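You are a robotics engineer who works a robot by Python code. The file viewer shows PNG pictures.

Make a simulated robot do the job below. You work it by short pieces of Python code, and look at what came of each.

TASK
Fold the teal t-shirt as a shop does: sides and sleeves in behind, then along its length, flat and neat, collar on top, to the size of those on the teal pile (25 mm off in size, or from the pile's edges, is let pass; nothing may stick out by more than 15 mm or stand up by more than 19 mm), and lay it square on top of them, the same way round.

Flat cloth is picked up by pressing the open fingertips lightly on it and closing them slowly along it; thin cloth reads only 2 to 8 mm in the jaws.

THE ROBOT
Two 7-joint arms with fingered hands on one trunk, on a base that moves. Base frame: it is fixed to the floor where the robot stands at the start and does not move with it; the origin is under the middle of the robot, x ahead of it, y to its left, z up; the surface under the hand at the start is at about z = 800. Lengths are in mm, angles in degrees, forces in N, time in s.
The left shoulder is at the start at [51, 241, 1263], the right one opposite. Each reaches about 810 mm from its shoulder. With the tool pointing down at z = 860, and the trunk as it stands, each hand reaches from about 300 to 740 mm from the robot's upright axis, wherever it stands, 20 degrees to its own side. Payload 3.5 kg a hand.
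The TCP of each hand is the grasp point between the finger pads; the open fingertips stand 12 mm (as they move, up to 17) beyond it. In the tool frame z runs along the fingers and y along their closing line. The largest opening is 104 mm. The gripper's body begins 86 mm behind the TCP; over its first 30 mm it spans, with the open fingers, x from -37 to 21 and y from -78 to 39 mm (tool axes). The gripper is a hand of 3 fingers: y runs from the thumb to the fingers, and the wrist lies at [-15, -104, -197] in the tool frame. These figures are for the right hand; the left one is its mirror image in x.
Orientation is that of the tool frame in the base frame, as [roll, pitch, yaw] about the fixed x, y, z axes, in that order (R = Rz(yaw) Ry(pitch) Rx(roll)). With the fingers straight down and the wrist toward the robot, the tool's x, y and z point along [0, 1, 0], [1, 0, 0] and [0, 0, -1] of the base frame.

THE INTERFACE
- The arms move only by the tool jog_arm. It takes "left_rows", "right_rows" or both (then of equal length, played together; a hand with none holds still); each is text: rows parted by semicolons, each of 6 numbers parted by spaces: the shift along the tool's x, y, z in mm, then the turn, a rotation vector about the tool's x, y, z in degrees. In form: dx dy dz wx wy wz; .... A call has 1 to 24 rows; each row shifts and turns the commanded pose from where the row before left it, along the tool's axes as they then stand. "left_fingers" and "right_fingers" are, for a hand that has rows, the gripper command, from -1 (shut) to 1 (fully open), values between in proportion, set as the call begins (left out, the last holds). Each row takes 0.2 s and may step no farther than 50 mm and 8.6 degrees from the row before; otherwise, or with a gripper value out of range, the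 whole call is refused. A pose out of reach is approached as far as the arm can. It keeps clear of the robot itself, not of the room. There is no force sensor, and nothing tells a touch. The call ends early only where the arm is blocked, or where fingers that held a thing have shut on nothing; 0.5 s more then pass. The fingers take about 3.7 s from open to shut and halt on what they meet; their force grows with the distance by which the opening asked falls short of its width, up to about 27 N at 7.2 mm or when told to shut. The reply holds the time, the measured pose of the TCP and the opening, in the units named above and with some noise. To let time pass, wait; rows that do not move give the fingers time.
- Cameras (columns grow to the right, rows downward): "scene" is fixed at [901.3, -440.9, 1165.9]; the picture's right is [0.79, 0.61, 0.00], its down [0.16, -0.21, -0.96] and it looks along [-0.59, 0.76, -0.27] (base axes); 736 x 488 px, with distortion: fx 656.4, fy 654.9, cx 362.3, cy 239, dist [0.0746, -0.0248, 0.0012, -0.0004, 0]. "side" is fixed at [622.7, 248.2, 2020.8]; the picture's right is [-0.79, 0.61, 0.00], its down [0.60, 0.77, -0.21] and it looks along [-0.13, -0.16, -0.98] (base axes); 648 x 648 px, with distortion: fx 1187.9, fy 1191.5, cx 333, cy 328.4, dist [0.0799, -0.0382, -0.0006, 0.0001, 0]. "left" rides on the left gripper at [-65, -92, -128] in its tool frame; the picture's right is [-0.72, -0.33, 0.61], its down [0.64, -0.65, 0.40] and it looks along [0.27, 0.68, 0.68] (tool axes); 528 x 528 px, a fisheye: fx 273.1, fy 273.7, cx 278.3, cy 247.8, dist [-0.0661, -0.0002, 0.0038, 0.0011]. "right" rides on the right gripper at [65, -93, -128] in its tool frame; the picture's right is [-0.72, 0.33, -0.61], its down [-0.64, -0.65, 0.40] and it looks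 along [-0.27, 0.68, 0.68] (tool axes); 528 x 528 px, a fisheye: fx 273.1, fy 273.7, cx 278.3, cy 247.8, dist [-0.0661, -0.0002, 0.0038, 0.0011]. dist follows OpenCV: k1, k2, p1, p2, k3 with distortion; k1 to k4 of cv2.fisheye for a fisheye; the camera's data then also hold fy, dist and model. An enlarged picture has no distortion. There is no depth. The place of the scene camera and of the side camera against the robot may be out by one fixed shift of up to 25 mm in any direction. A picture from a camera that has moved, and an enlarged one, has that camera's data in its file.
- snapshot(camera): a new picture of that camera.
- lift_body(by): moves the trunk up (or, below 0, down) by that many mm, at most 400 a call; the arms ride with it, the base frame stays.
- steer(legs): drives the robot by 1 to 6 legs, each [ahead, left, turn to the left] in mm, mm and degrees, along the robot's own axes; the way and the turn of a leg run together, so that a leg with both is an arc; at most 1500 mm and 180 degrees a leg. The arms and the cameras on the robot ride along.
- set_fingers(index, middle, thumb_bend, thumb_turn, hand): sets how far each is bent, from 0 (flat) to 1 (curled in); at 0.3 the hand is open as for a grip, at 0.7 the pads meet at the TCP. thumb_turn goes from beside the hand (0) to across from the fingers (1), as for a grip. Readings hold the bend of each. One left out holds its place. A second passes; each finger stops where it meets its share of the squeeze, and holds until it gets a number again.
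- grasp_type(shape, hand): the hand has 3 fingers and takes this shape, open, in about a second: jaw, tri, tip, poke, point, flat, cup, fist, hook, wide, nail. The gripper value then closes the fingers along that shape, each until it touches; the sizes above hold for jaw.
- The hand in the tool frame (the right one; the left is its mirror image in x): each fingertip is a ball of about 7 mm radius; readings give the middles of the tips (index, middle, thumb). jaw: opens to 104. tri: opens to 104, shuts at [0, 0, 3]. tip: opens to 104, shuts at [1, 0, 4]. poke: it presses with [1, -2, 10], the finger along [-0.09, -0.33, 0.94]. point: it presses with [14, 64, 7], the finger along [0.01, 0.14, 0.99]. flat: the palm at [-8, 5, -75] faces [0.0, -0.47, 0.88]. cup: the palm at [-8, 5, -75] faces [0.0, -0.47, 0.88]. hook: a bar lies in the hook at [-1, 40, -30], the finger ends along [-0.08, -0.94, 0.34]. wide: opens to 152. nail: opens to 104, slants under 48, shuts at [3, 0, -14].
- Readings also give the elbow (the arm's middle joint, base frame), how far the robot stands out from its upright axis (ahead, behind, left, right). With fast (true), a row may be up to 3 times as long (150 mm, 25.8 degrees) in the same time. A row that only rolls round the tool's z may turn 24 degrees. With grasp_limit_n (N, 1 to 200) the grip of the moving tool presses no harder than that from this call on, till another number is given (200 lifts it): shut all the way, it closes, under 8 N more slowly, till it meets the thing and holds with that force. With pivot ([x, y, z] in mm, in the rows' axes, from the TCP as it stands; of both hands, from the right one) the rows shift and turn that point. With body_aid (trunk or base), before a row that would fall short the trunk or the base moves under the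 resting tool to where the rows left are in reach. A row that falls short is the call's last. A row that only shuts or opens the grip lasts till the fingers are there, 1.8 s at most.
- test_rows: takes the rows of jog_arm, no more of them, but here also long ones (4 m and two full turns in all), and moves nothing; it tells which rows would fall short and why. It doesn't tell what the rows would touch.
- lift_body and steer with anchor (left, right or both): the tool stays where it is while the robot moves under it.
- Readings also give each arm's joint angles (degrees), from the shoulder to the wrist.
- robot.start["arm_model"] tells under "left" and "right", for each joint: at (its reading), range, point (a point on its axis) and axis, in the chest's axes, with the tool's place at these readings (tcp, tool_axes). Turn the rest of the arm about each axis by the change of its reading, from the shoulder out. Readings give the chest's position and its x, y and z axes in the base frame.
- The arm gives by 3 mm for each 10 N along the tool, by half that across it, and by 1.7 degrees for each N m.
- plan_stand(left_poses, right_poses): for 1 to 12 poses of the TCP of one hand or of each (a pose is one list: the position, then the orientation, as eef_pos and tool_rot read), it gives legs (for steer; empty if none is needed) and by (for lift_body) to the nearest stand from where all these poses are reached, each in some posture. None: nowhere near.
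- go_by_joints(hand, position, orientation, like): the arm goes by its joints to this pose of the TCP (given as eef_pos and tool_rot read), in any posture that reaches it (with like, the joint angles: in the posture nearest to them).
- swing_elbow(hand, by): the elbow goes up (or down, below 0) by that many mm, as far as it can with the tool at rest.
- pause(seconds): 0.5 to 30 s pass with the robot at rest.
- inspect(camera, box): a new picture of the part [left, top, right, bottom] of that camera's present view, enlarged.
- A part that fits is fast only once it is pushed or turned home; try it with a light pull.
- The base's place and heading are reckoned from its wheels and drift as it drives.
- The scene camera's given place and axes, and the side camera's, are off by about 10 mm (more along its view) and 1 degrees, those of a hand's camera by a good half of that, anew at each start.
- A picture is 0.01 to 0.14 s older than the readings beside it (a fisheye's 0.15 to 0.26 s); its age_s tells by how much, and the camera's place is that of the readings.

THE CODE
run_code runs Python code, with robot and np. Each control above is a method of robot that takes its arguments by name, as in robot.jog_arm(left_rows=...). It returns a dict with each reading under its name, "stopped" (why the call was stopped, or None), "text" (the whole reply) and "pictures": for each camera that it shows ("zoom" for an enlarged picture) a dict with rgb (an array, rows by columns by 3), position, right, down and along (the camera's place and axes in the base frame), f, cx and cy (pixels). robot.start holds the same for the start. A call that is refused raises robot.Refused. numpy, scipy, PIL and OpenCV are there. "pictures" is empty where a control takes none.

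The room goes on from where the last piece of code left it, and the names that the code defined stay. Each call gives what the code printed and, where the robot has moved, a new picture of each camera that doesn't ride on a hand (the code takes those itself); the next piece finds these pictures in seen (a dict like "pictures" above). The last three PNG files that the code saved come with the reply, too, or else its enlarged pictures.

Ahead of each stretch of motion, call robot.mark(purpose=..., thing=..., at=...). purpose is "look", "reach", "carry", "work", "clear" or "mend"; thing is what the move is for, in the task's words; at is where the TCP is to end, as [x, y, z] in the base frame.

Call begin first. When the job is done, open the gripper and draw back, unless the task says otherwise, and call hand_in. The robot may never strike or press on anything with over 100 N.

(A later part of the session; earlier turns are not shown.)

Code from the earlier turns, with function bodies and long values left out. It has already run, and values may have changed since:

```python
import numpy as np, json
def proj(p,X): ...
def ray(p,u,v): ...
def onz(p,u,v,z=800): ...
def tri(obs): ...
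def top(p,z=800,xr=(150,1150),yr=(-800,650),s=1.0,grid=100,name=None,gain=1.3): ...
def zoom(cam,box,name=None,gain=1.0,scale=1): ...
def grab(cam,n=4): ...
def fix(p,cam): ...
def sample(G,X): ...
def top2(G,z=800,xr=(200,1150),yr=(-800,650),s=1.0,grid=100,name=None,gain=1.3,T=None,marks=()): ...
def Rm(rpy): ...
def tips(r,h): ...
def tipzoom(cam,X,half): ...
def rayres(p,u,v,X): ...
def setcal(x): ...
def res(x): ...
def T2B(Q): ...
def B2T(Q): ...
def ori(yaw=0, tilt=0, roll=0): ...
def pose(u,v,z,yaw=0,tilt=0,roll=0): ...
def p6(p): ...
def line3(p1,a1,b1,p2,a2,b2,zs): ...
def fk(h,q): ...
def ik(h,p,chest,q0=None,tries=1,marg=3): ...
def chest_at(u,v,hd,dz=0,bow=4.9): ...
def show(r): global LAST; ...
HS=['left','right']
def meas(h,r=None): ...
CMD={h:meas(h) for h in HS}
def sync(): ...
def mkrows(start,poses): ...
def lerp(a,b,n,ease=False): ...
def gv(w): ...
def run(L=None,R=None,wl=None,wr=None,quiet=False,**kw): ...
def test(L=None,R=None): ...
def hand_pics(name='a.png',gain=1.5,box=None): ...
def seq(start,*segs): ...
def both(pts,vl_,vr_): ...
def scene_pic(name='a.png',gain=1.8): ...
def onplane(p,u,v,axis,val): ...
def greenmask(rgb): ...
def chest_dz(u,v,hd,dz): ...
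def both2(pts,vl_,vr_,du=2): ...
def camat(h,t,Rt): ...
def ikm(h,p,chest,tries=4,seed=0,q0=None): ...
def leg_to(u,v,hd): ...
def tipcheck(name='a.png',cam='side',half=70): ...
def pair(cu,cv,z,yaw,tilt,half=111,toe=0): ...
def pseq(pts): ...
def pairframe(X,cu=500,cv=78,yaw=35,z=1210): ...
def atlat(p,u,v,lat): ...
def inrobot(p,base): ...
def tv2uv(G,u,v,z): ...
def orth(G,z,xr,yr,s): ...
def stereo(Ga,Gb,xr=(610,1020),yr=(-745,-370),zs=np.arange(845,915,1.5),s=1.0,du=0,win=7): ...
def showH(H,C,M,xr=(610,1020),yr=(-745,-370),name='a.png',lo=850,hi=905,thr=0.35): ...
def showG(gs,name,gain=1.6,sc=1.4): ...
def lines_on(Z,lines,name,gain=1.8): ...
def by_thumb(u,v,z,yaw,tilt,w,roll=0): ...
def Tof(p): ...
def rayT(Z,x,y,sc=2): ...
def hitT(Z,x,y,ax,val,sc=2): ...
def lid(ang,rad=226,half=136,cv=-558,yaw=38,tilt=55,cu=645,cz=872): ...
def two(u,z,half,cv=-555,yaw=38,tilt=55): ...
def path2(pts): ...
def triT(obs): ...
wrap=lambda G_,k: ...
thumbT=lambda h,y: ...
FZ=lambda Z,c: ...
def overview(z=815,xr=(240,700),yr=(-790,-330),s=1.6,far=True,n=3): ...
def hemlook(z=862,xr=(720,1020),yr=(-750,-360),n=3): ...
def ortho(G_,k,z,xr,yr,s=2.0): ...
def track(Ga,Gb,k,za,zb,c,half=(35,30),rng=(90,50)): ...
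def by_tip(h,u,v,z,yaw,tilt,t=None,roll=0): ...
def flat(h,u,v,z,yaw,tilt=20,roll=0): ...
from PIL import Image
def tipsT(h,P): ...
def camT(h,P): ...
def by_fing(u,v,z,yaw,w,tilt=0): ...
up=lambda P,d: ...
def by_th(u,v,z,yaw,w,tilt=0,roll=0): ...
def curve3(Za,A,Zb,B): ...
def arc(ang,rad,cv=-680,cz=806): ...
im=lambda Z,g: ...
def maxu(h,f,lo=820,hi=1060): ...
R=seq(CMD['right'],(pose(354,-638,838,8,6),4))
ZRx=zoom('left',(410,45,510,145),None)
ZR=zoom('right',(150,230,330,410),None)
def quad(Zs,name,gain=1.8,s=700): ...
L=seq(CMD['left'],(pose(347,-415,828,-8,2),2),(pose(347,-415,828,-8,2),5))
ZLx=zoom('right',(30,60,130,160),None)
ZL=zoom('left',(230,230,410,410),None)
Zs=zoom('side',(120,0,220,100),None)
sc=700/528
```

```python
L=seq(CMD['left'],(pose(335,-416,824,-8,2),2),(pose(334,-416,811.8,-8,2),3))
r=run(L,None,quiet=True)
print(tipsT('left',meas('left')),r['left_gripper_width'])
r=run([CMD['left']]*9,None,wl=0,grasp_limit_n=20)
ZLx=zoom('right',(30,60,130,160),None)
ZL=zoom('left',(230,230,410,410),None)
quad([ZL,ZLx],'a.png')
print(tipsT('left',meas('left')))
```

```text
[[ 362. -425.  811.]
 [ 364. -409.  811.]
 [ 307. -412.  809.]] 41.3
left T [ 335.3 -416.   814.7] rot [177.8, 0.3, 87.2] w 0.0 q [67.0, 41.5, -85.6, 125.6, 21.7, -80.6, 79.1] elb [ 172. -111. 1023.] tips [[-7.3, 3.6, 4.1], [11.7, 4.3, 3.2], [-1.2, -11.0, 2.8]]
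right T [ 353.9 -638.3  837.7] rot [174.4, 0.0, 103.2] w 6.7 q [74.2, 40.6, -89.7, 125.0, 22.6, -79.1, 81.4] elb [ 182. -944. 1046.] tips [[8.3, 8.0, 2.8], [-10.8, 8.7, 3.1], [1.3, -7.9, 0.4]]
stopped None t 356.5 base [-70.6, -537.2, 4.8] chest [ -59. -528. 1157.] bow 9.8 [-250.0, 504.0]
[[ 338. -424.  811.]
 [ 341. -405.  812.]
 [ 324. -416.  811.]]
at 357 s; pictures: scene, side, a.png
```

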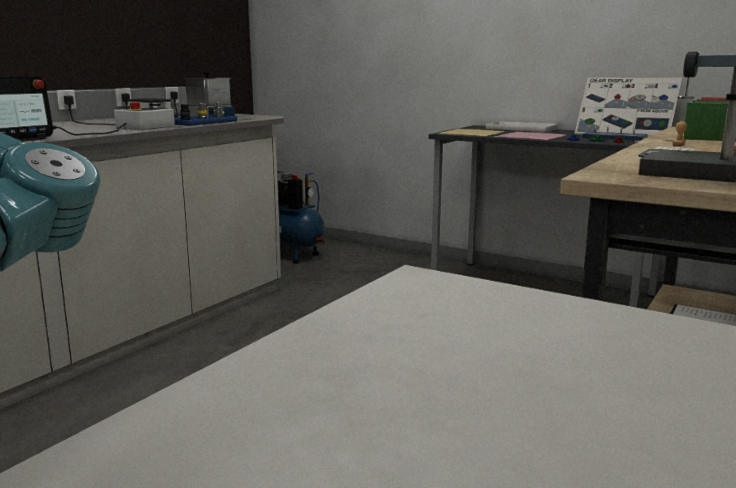

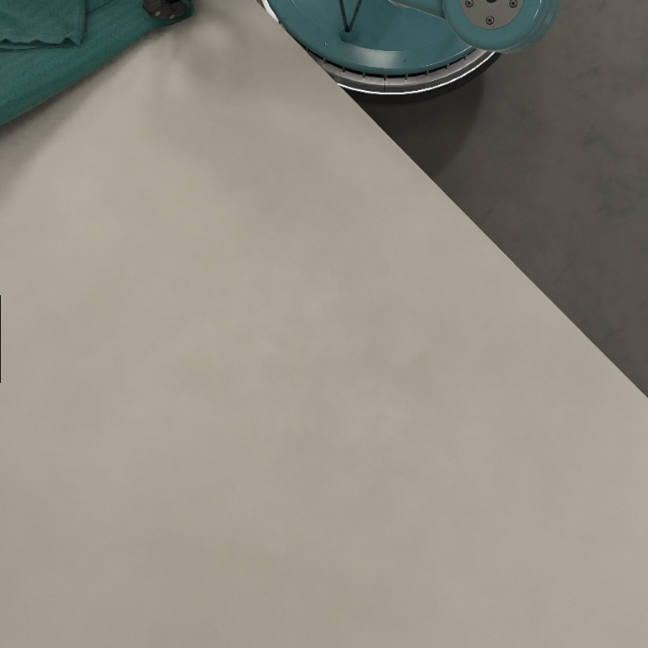

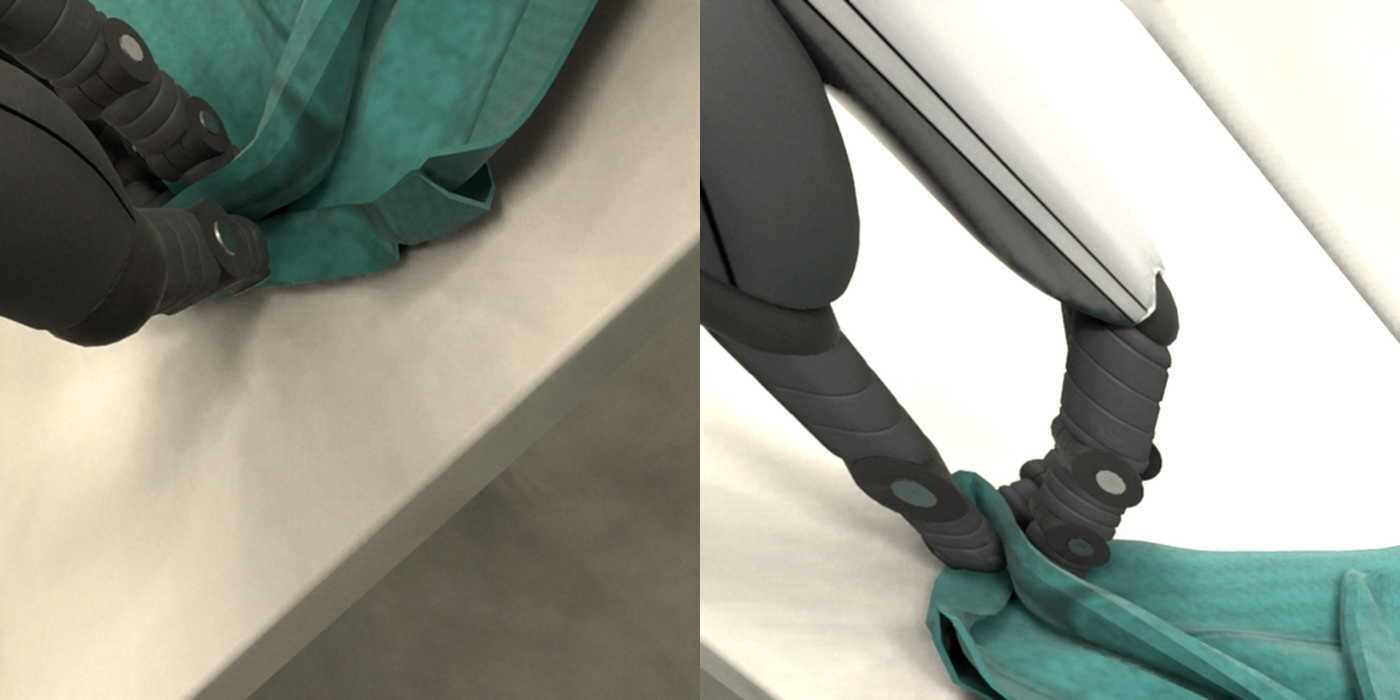

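```python
robot.mark(purpose='work',thing='teal t-shirt (fold along its length)',at=[float(x) for x in T2B([905,-444,885])])
L=seq(CMD['left'],(pose(352,-416,840,-8,6),4))
r=run(L,None)
ZLx=zoom('right',(30,50,130,150),None)
ZL=zoom('left',(230,230,410,410),None)
Zs=zoom('side',(120,0,220,100),None)
quad([ZL,ZLx,Zs],'a.png')
hand_pics('c.png',1.6);
```

```text
left T [ 353.  -415.5  839.7] rot [174.1, 0.1, 87.3] w 0.0 q [70.0, 41.9, -84.9, 126.7, 21.4, -81.2, 79.2] elb [ 177. -108. 1033.] tips [[-7.1, 4.0, 3.9], [12.3, 2.6, 3.2], [-1.2, -11.0, 2.8]]
right T [ 354.1 -638.3  837.6] rot [174.4, 0.0, 103.2] w 6.7 q [74.4, 40.6, -89.6, 125.2, 22.8, -79.4, 81.3] elb [ 182. -945. 1046.] tips [[8.3, 8.0, 2.8], [-10.8, 8.7, 3.1], [1.3, -7.9, 0.4]]
stopped None t 357.7 base [-70.6, -537.2, 4.8] chest [ -58. -528. 1155.] bow 9.9 [-250.0, 504.0]
at 358 s; pictures: scene, side, a.png, c.png
```

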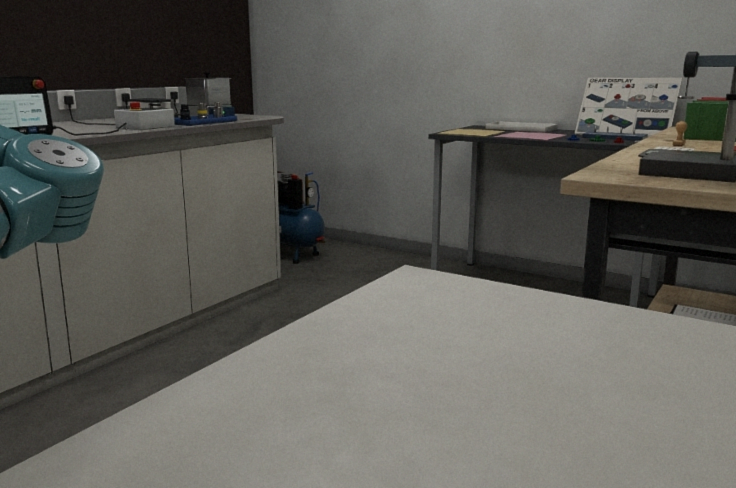

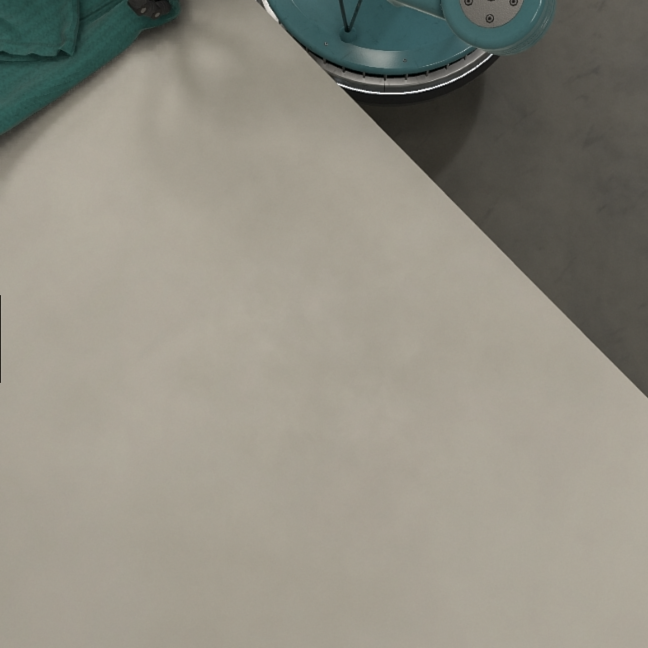

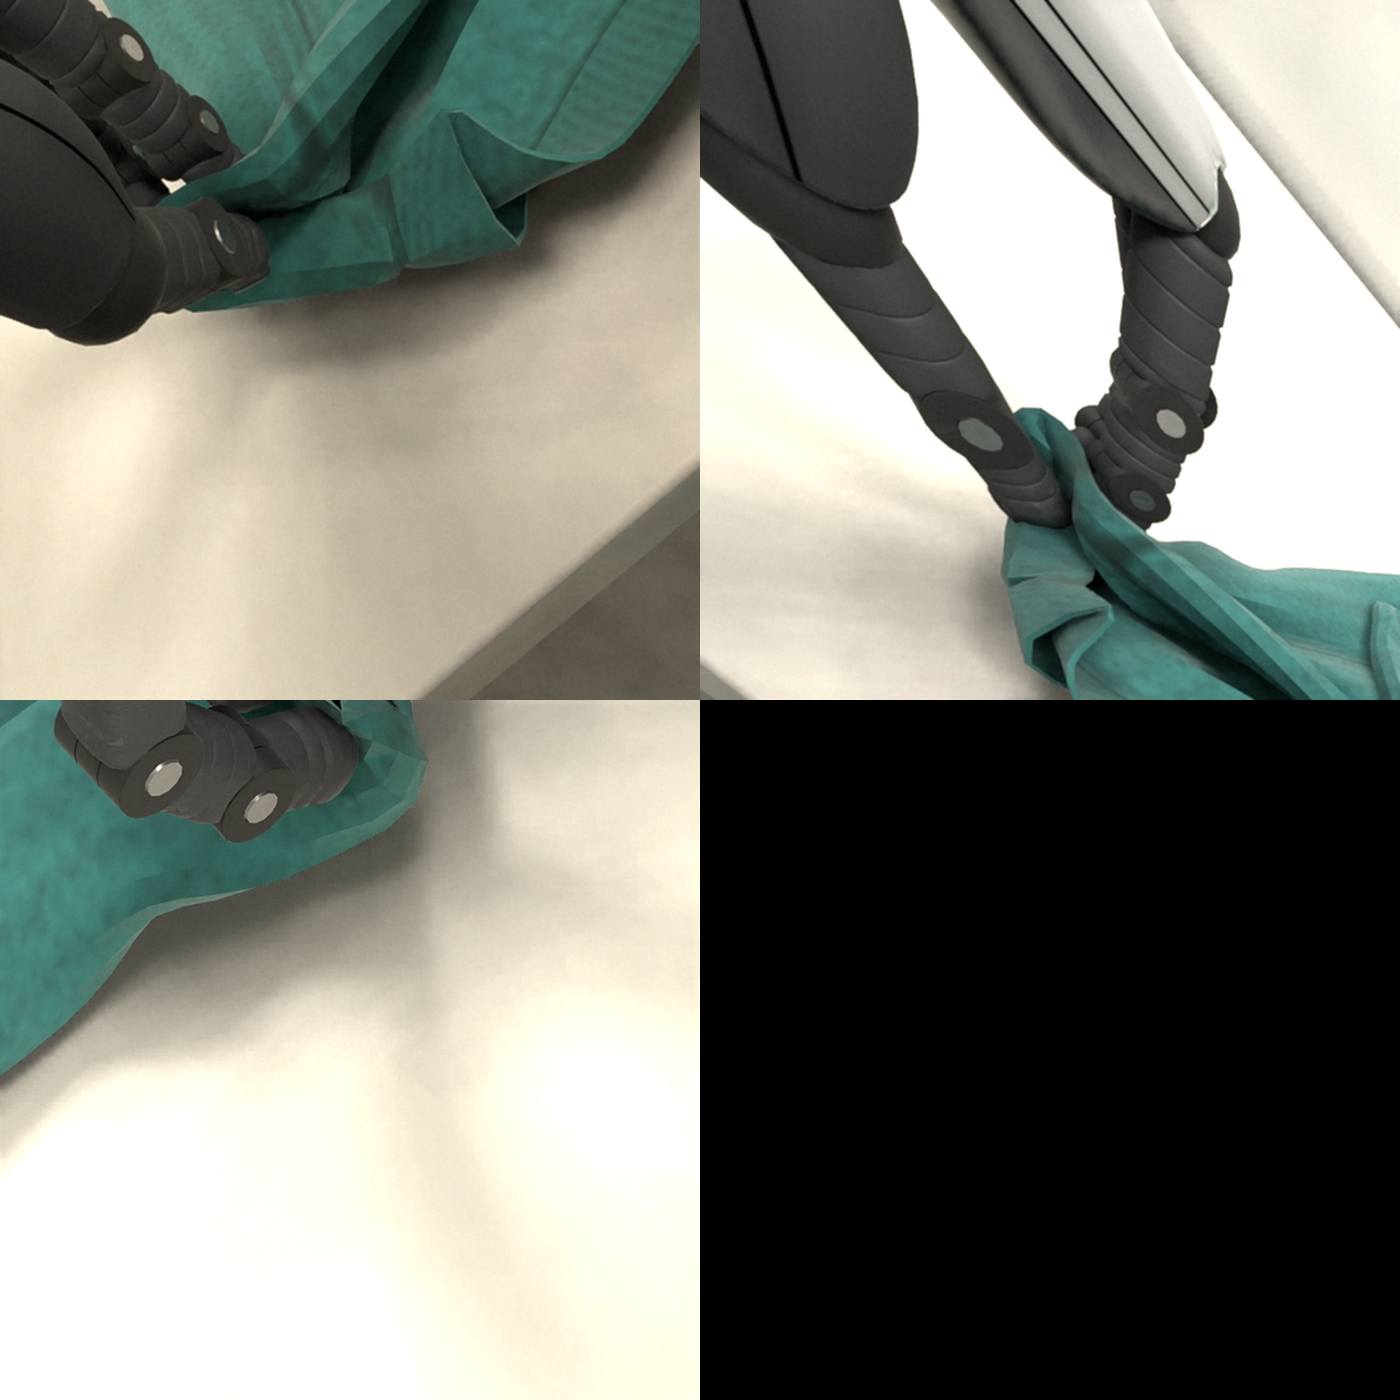

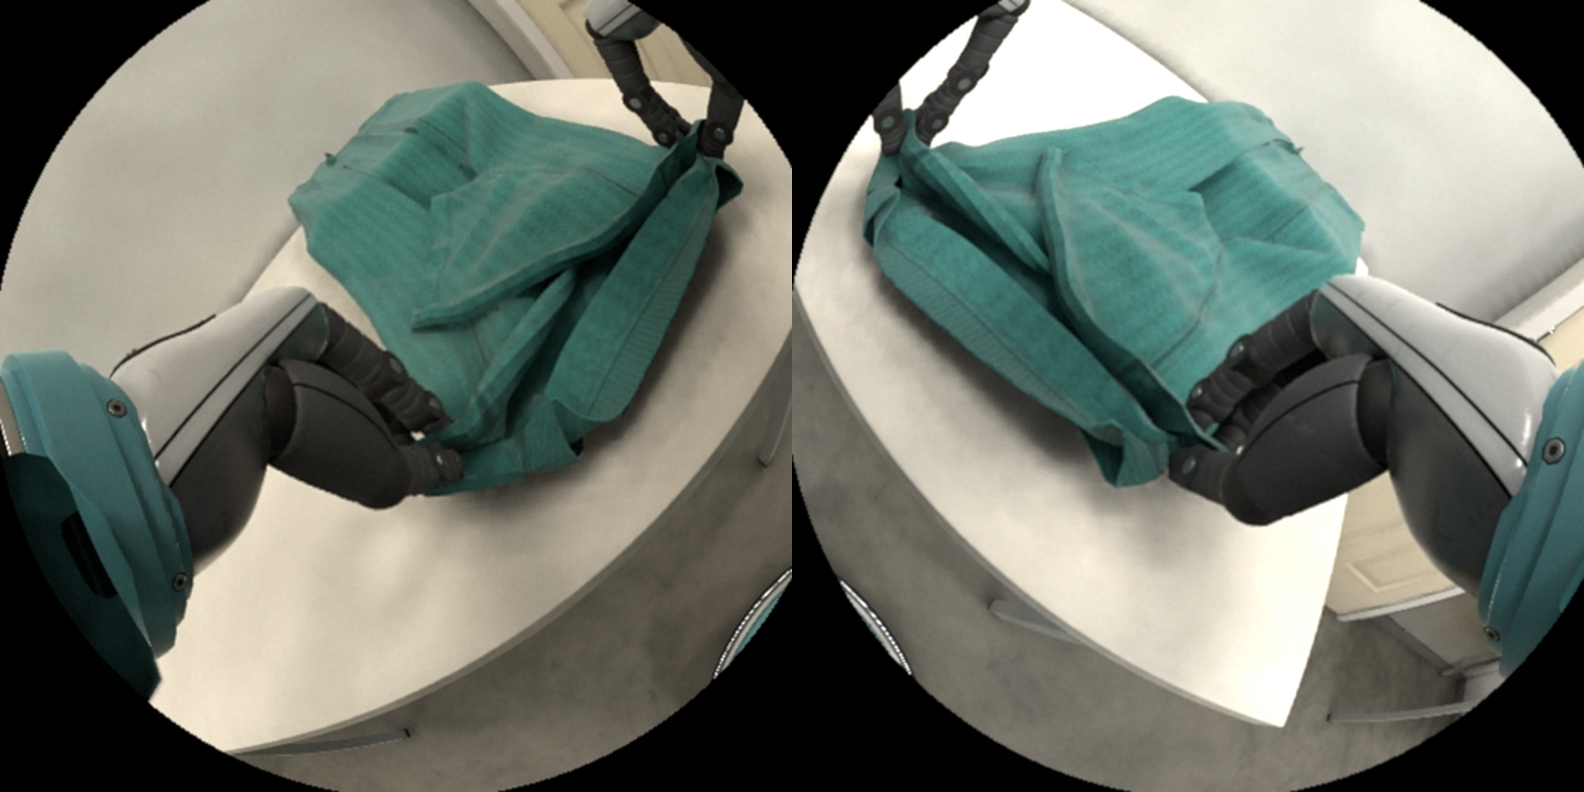

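```python
L,R=path2([(two(383,870,113.5,-528,7,8),4),(two(455,888,114.5,-535,6,12),5),(two(570,900,115,-545,5,18),7)])
test(L,R)
r=run(L,R)
ZLx=zoom('right',(30,50,130,150),None)
ZRx=zoom('left',(410,45,510,145),None)
ZL=zoom('left',(230,230,410,410),None)
ZR=zoom('right',(150,230,330,410),None)
quad([ZL,ZR,ZLx,ZRx],'a.png')
hand_pics('c.png',1.6);
```

```text
every row is in reach
left fingertips at the last pose, as now bent (base frame): [[612.0, -384.0, 897.0], [611.0, -364.0, 897.0], [598.0, -377.0, 893.0]]
right fingertips at the last pose, as now bent (base frame): [[635.0, -597.0, 899.0], [639.0, -616.0, 900.0], [621.0, -607.0, 896.0]]
left T [ 570.5 -429.3  899. ] rot [162.0, 0.0, 90.4] w 0.0 q [80.5, 25.5, -79.0, 82.9, 24.3, -59.3, 65.3] elb [ 234. -185. 1062.] tips [[-7.1, 4.0, 3.9], [12.3, 2.6, 3.2], [-0.9, -10.2, 3.2]]
right T [ 570.1 -660.4  899.2] rot [162.2, -0.1, 100.1] w 6.5 q [83.9, 29.8, -84.1, 84.0, 28.0, -54.8, 66.1] elb [ 224. -896. 1079.] tips [[8.4, 9.0, 3.9], [-10.8, 8.7, 3.1], [1.3, -7.9, 0.4]]
stopped None t 361.8 base [-70.6, -537.2, 4.8] chest [ -58. -528. 1155.] bow 9.9 [-250.0, 504.0]
at 362 s; pictures: scene, side, a.png, c.png
```

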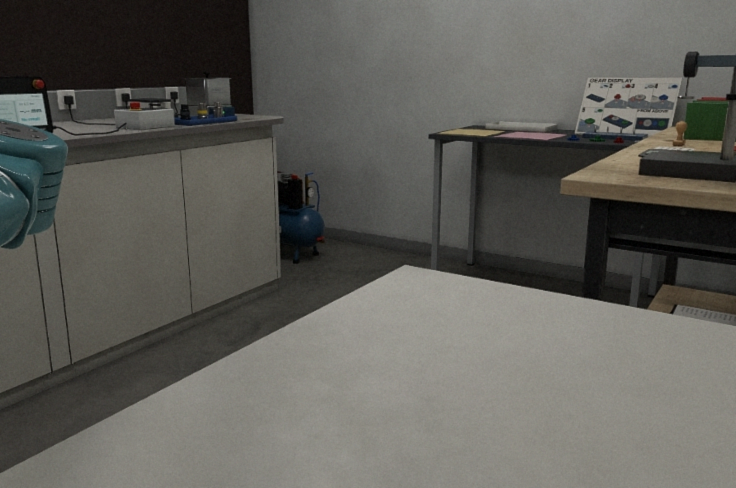

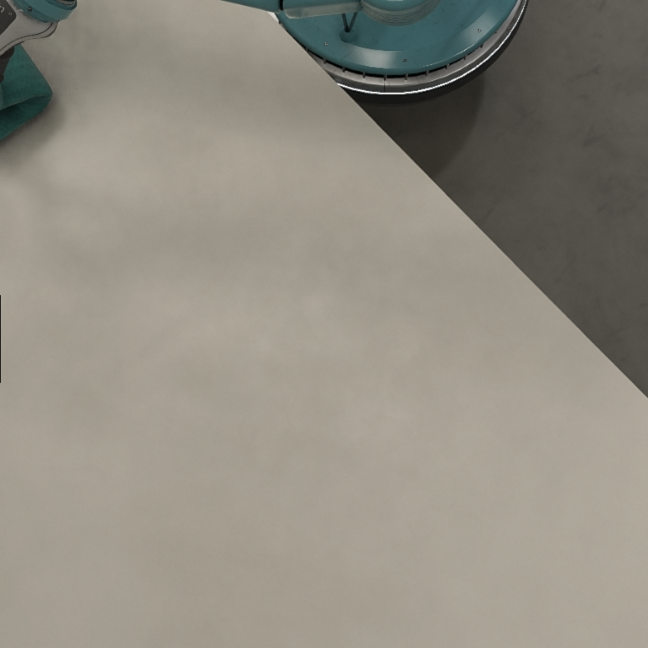

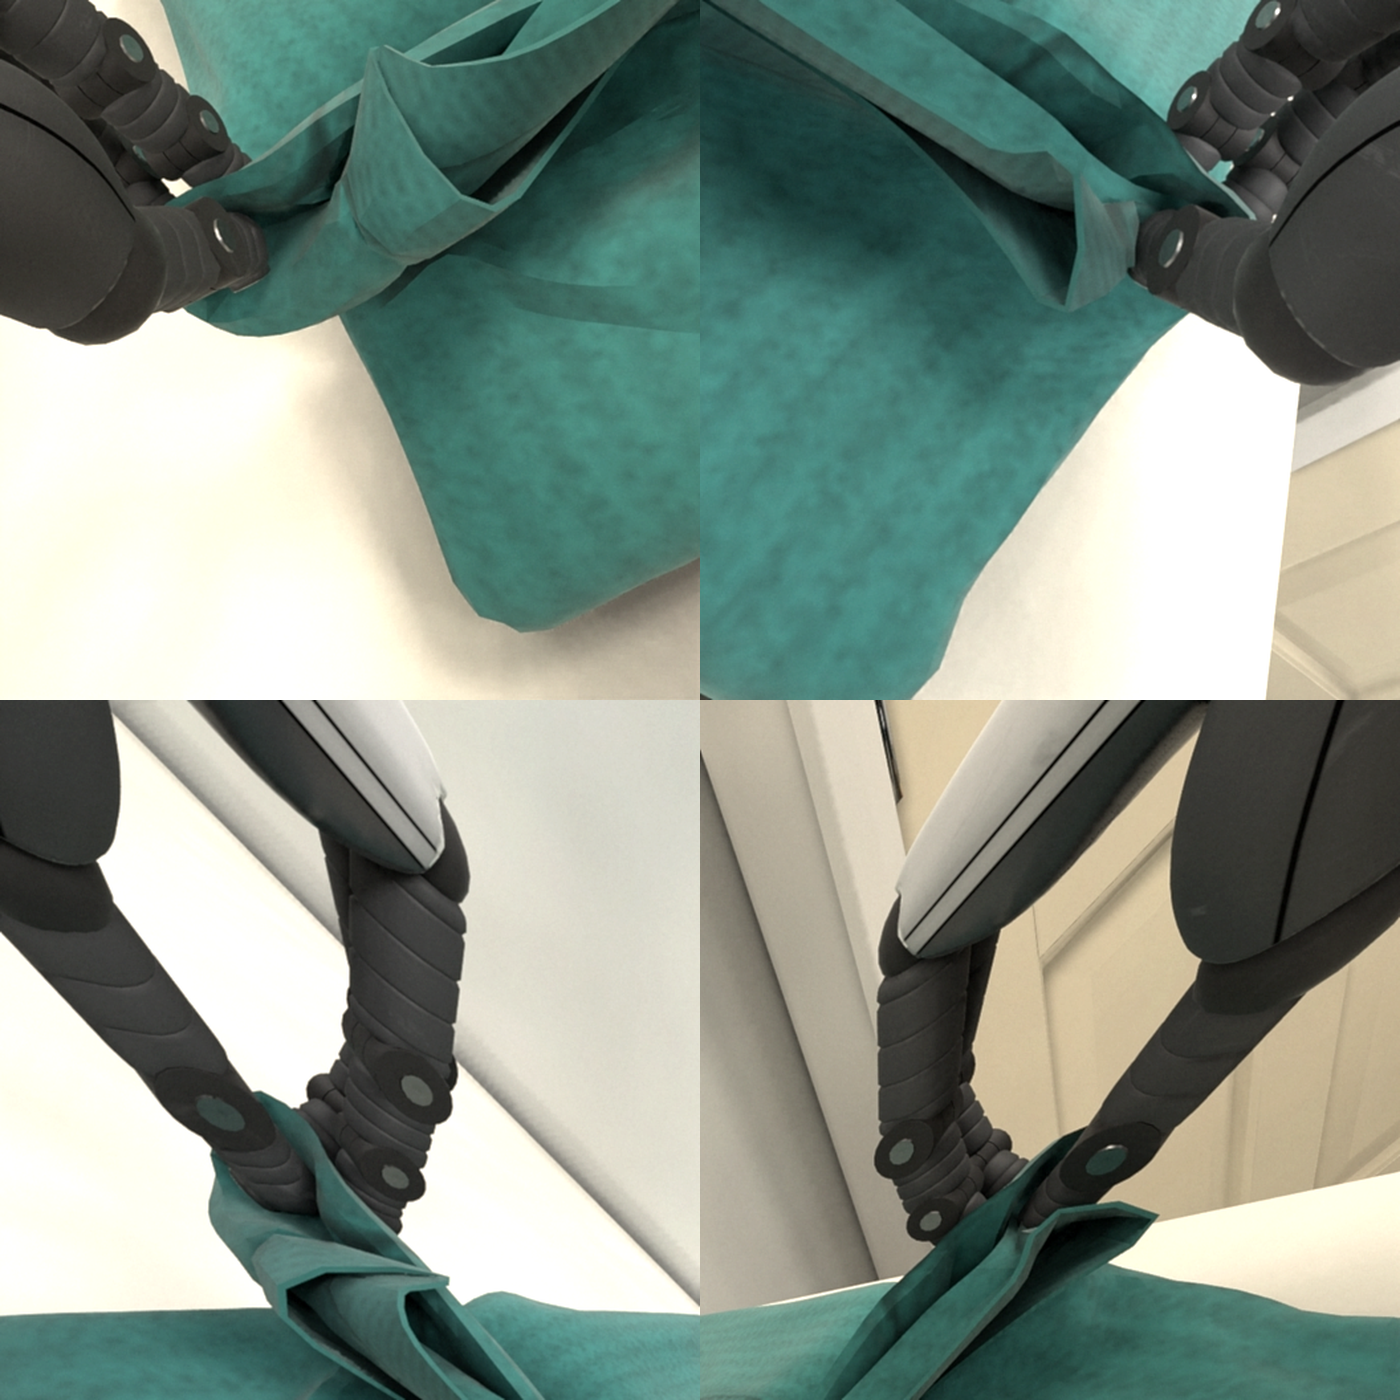

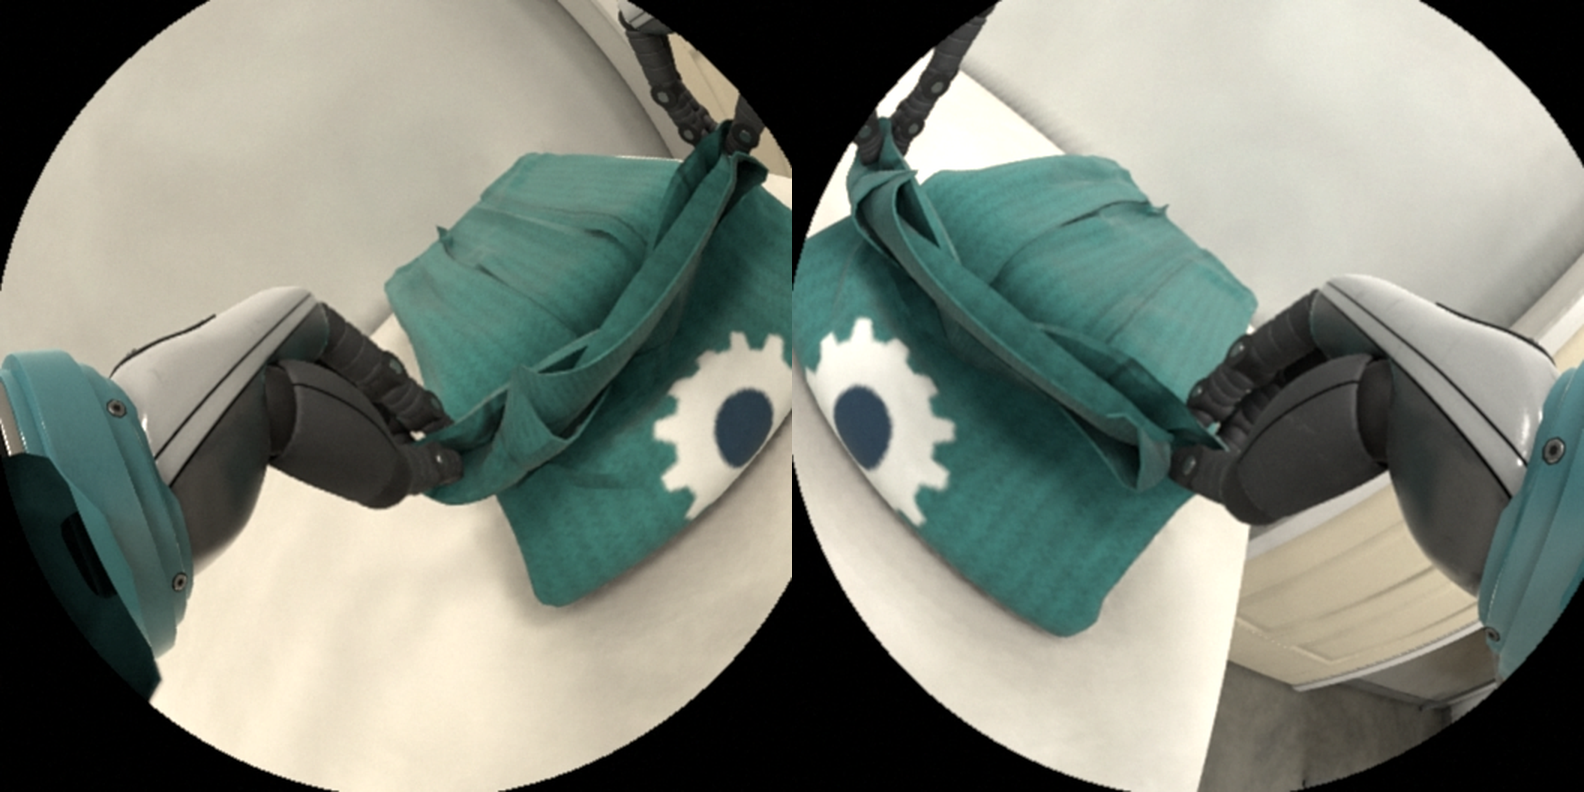

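```python
G1={k:grab(k,3) for k in HS}
Image.fromarray(np.hstack([np.array(top2(G1[k],z=866,xr=(600,1040),yr=(-790,-330),s=1.6,grid=50,T=T2B,name=None,gain=1.8)) for k in HS])).save('a.png')
Image.fromarray(np.hstack([np.array(top2(G1[k],z=812,xr=(380,700),yr=(-790,-330),s=1.6,grid=50,T=T2B,name=None,gain=1.8)) for k in HS])).save('b.png')
A1=zoom('left',(245,85,405,245),None); A2=zoom('right',(170,85,330,245),None)
quad([A1,A2],'c.png',s=792)
```

```text
at 362 s; pictures: a.png, b.png, c.png
```

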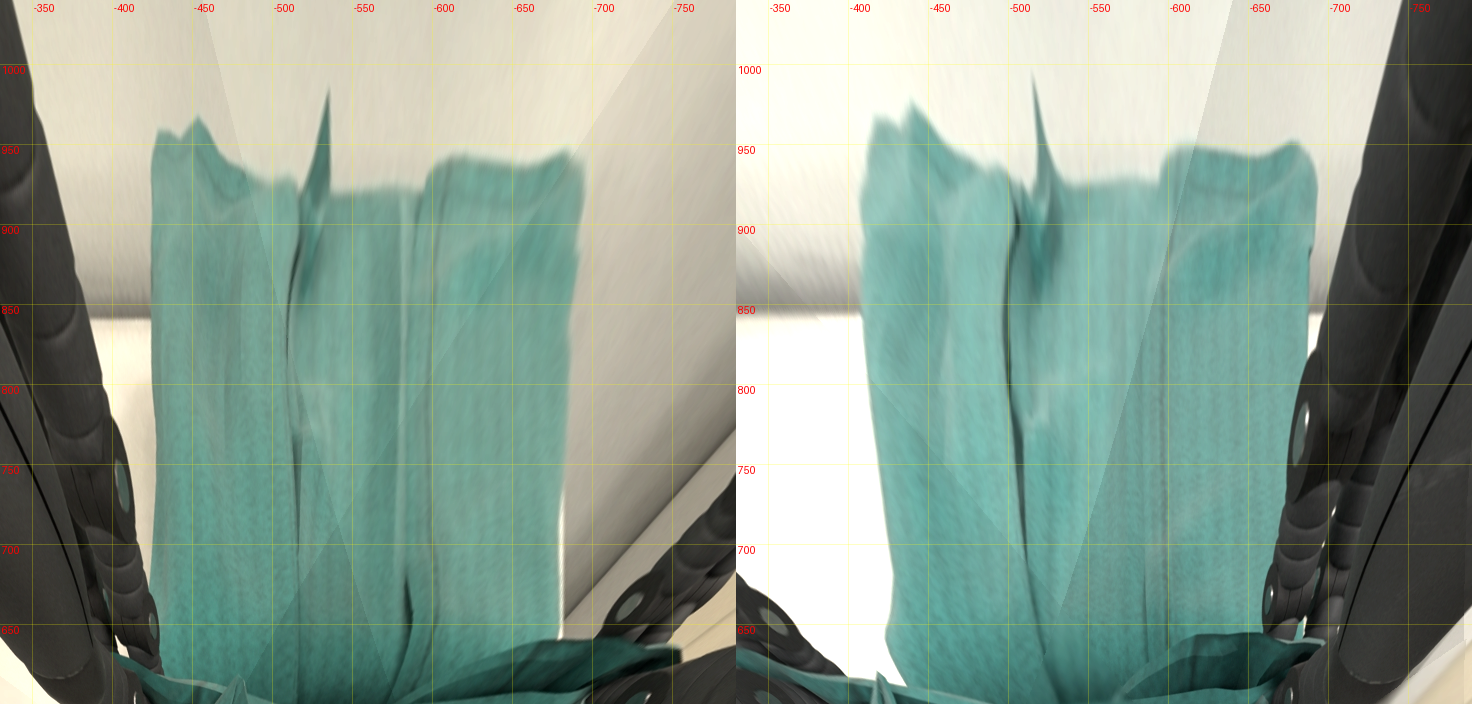

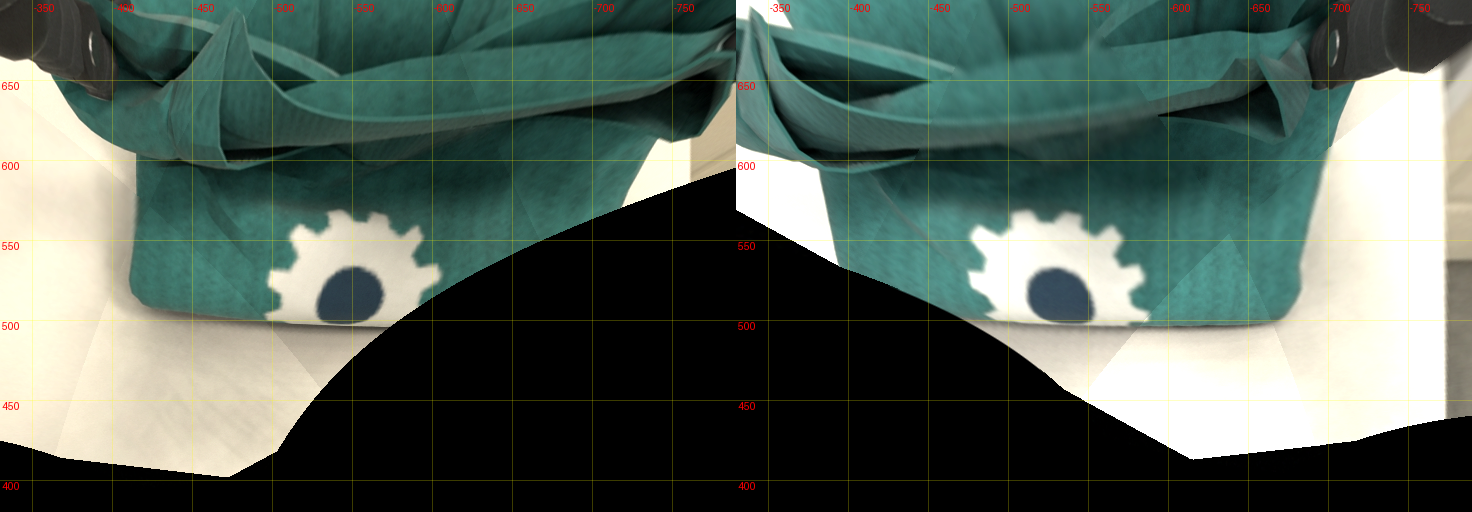

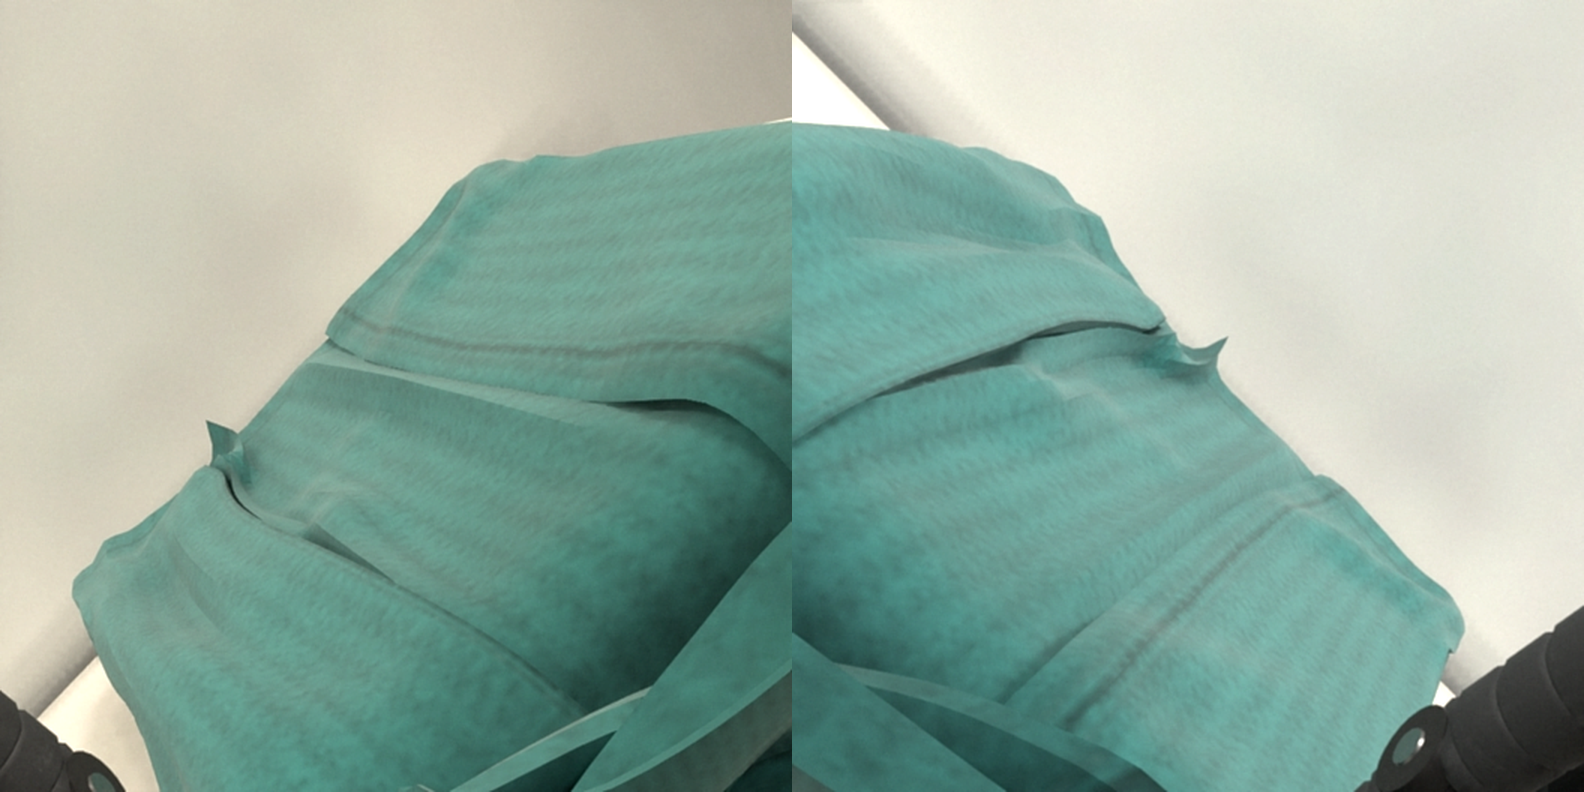

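```python
r=robot.steer(legs=[[234,1,0]])
LAST=r; sync(); show(r)
print(B2T([r['robot x, y, heading'][0],r['robot x, y, heading'][1],0]))
ZLx=zoom('right',(30,50,130,150),None)
ZRx=zoom('left',(410,45,510,145),None)
ZL=zoom('left',(230,230,410,410),None)
ZR=zoom('right',(150,230,330,410),None)
quad([ZL,ZR,ZLx,ZRx],'a.png')
hand_pics('c.png',1.6);
```

```text
left T [ 803.5 -433.   898.8] rot [161.9, 0.0, 90.2] w 0.0 q [80.4, 25.5, -79.0, 83.0, 24.1, -59.3, 65.4] elb [ 468. -187. 1062.] tips [[-7.1, 4.0, 3.9], [12.3, 2.6, 3.2], [-0.9, -10.2, 3.2]]
right T [ 802.2 -663.7  899. ] rot [162.1, -0.1, 99.8] w 6.2 q [83.9, 29.8, -84.0, 84.1, 27.9, -54.8, 66.3] elb [ 456. -898. 1078.] tips [[8.4, 9.0, 3.9], [-11.8, 8.5, 3.1], [1.3, -7.9, 0.4]]
stopped None t 364.3 base [161.1, -516.0, 4.3] chest [ 174. -529. 1155.] bow 9.9 [-249.0, 505.0]
[ 113.94725969 -528.41766815    0.        ]
at 364 s; pictures: scene, side, a.png, c.png
```

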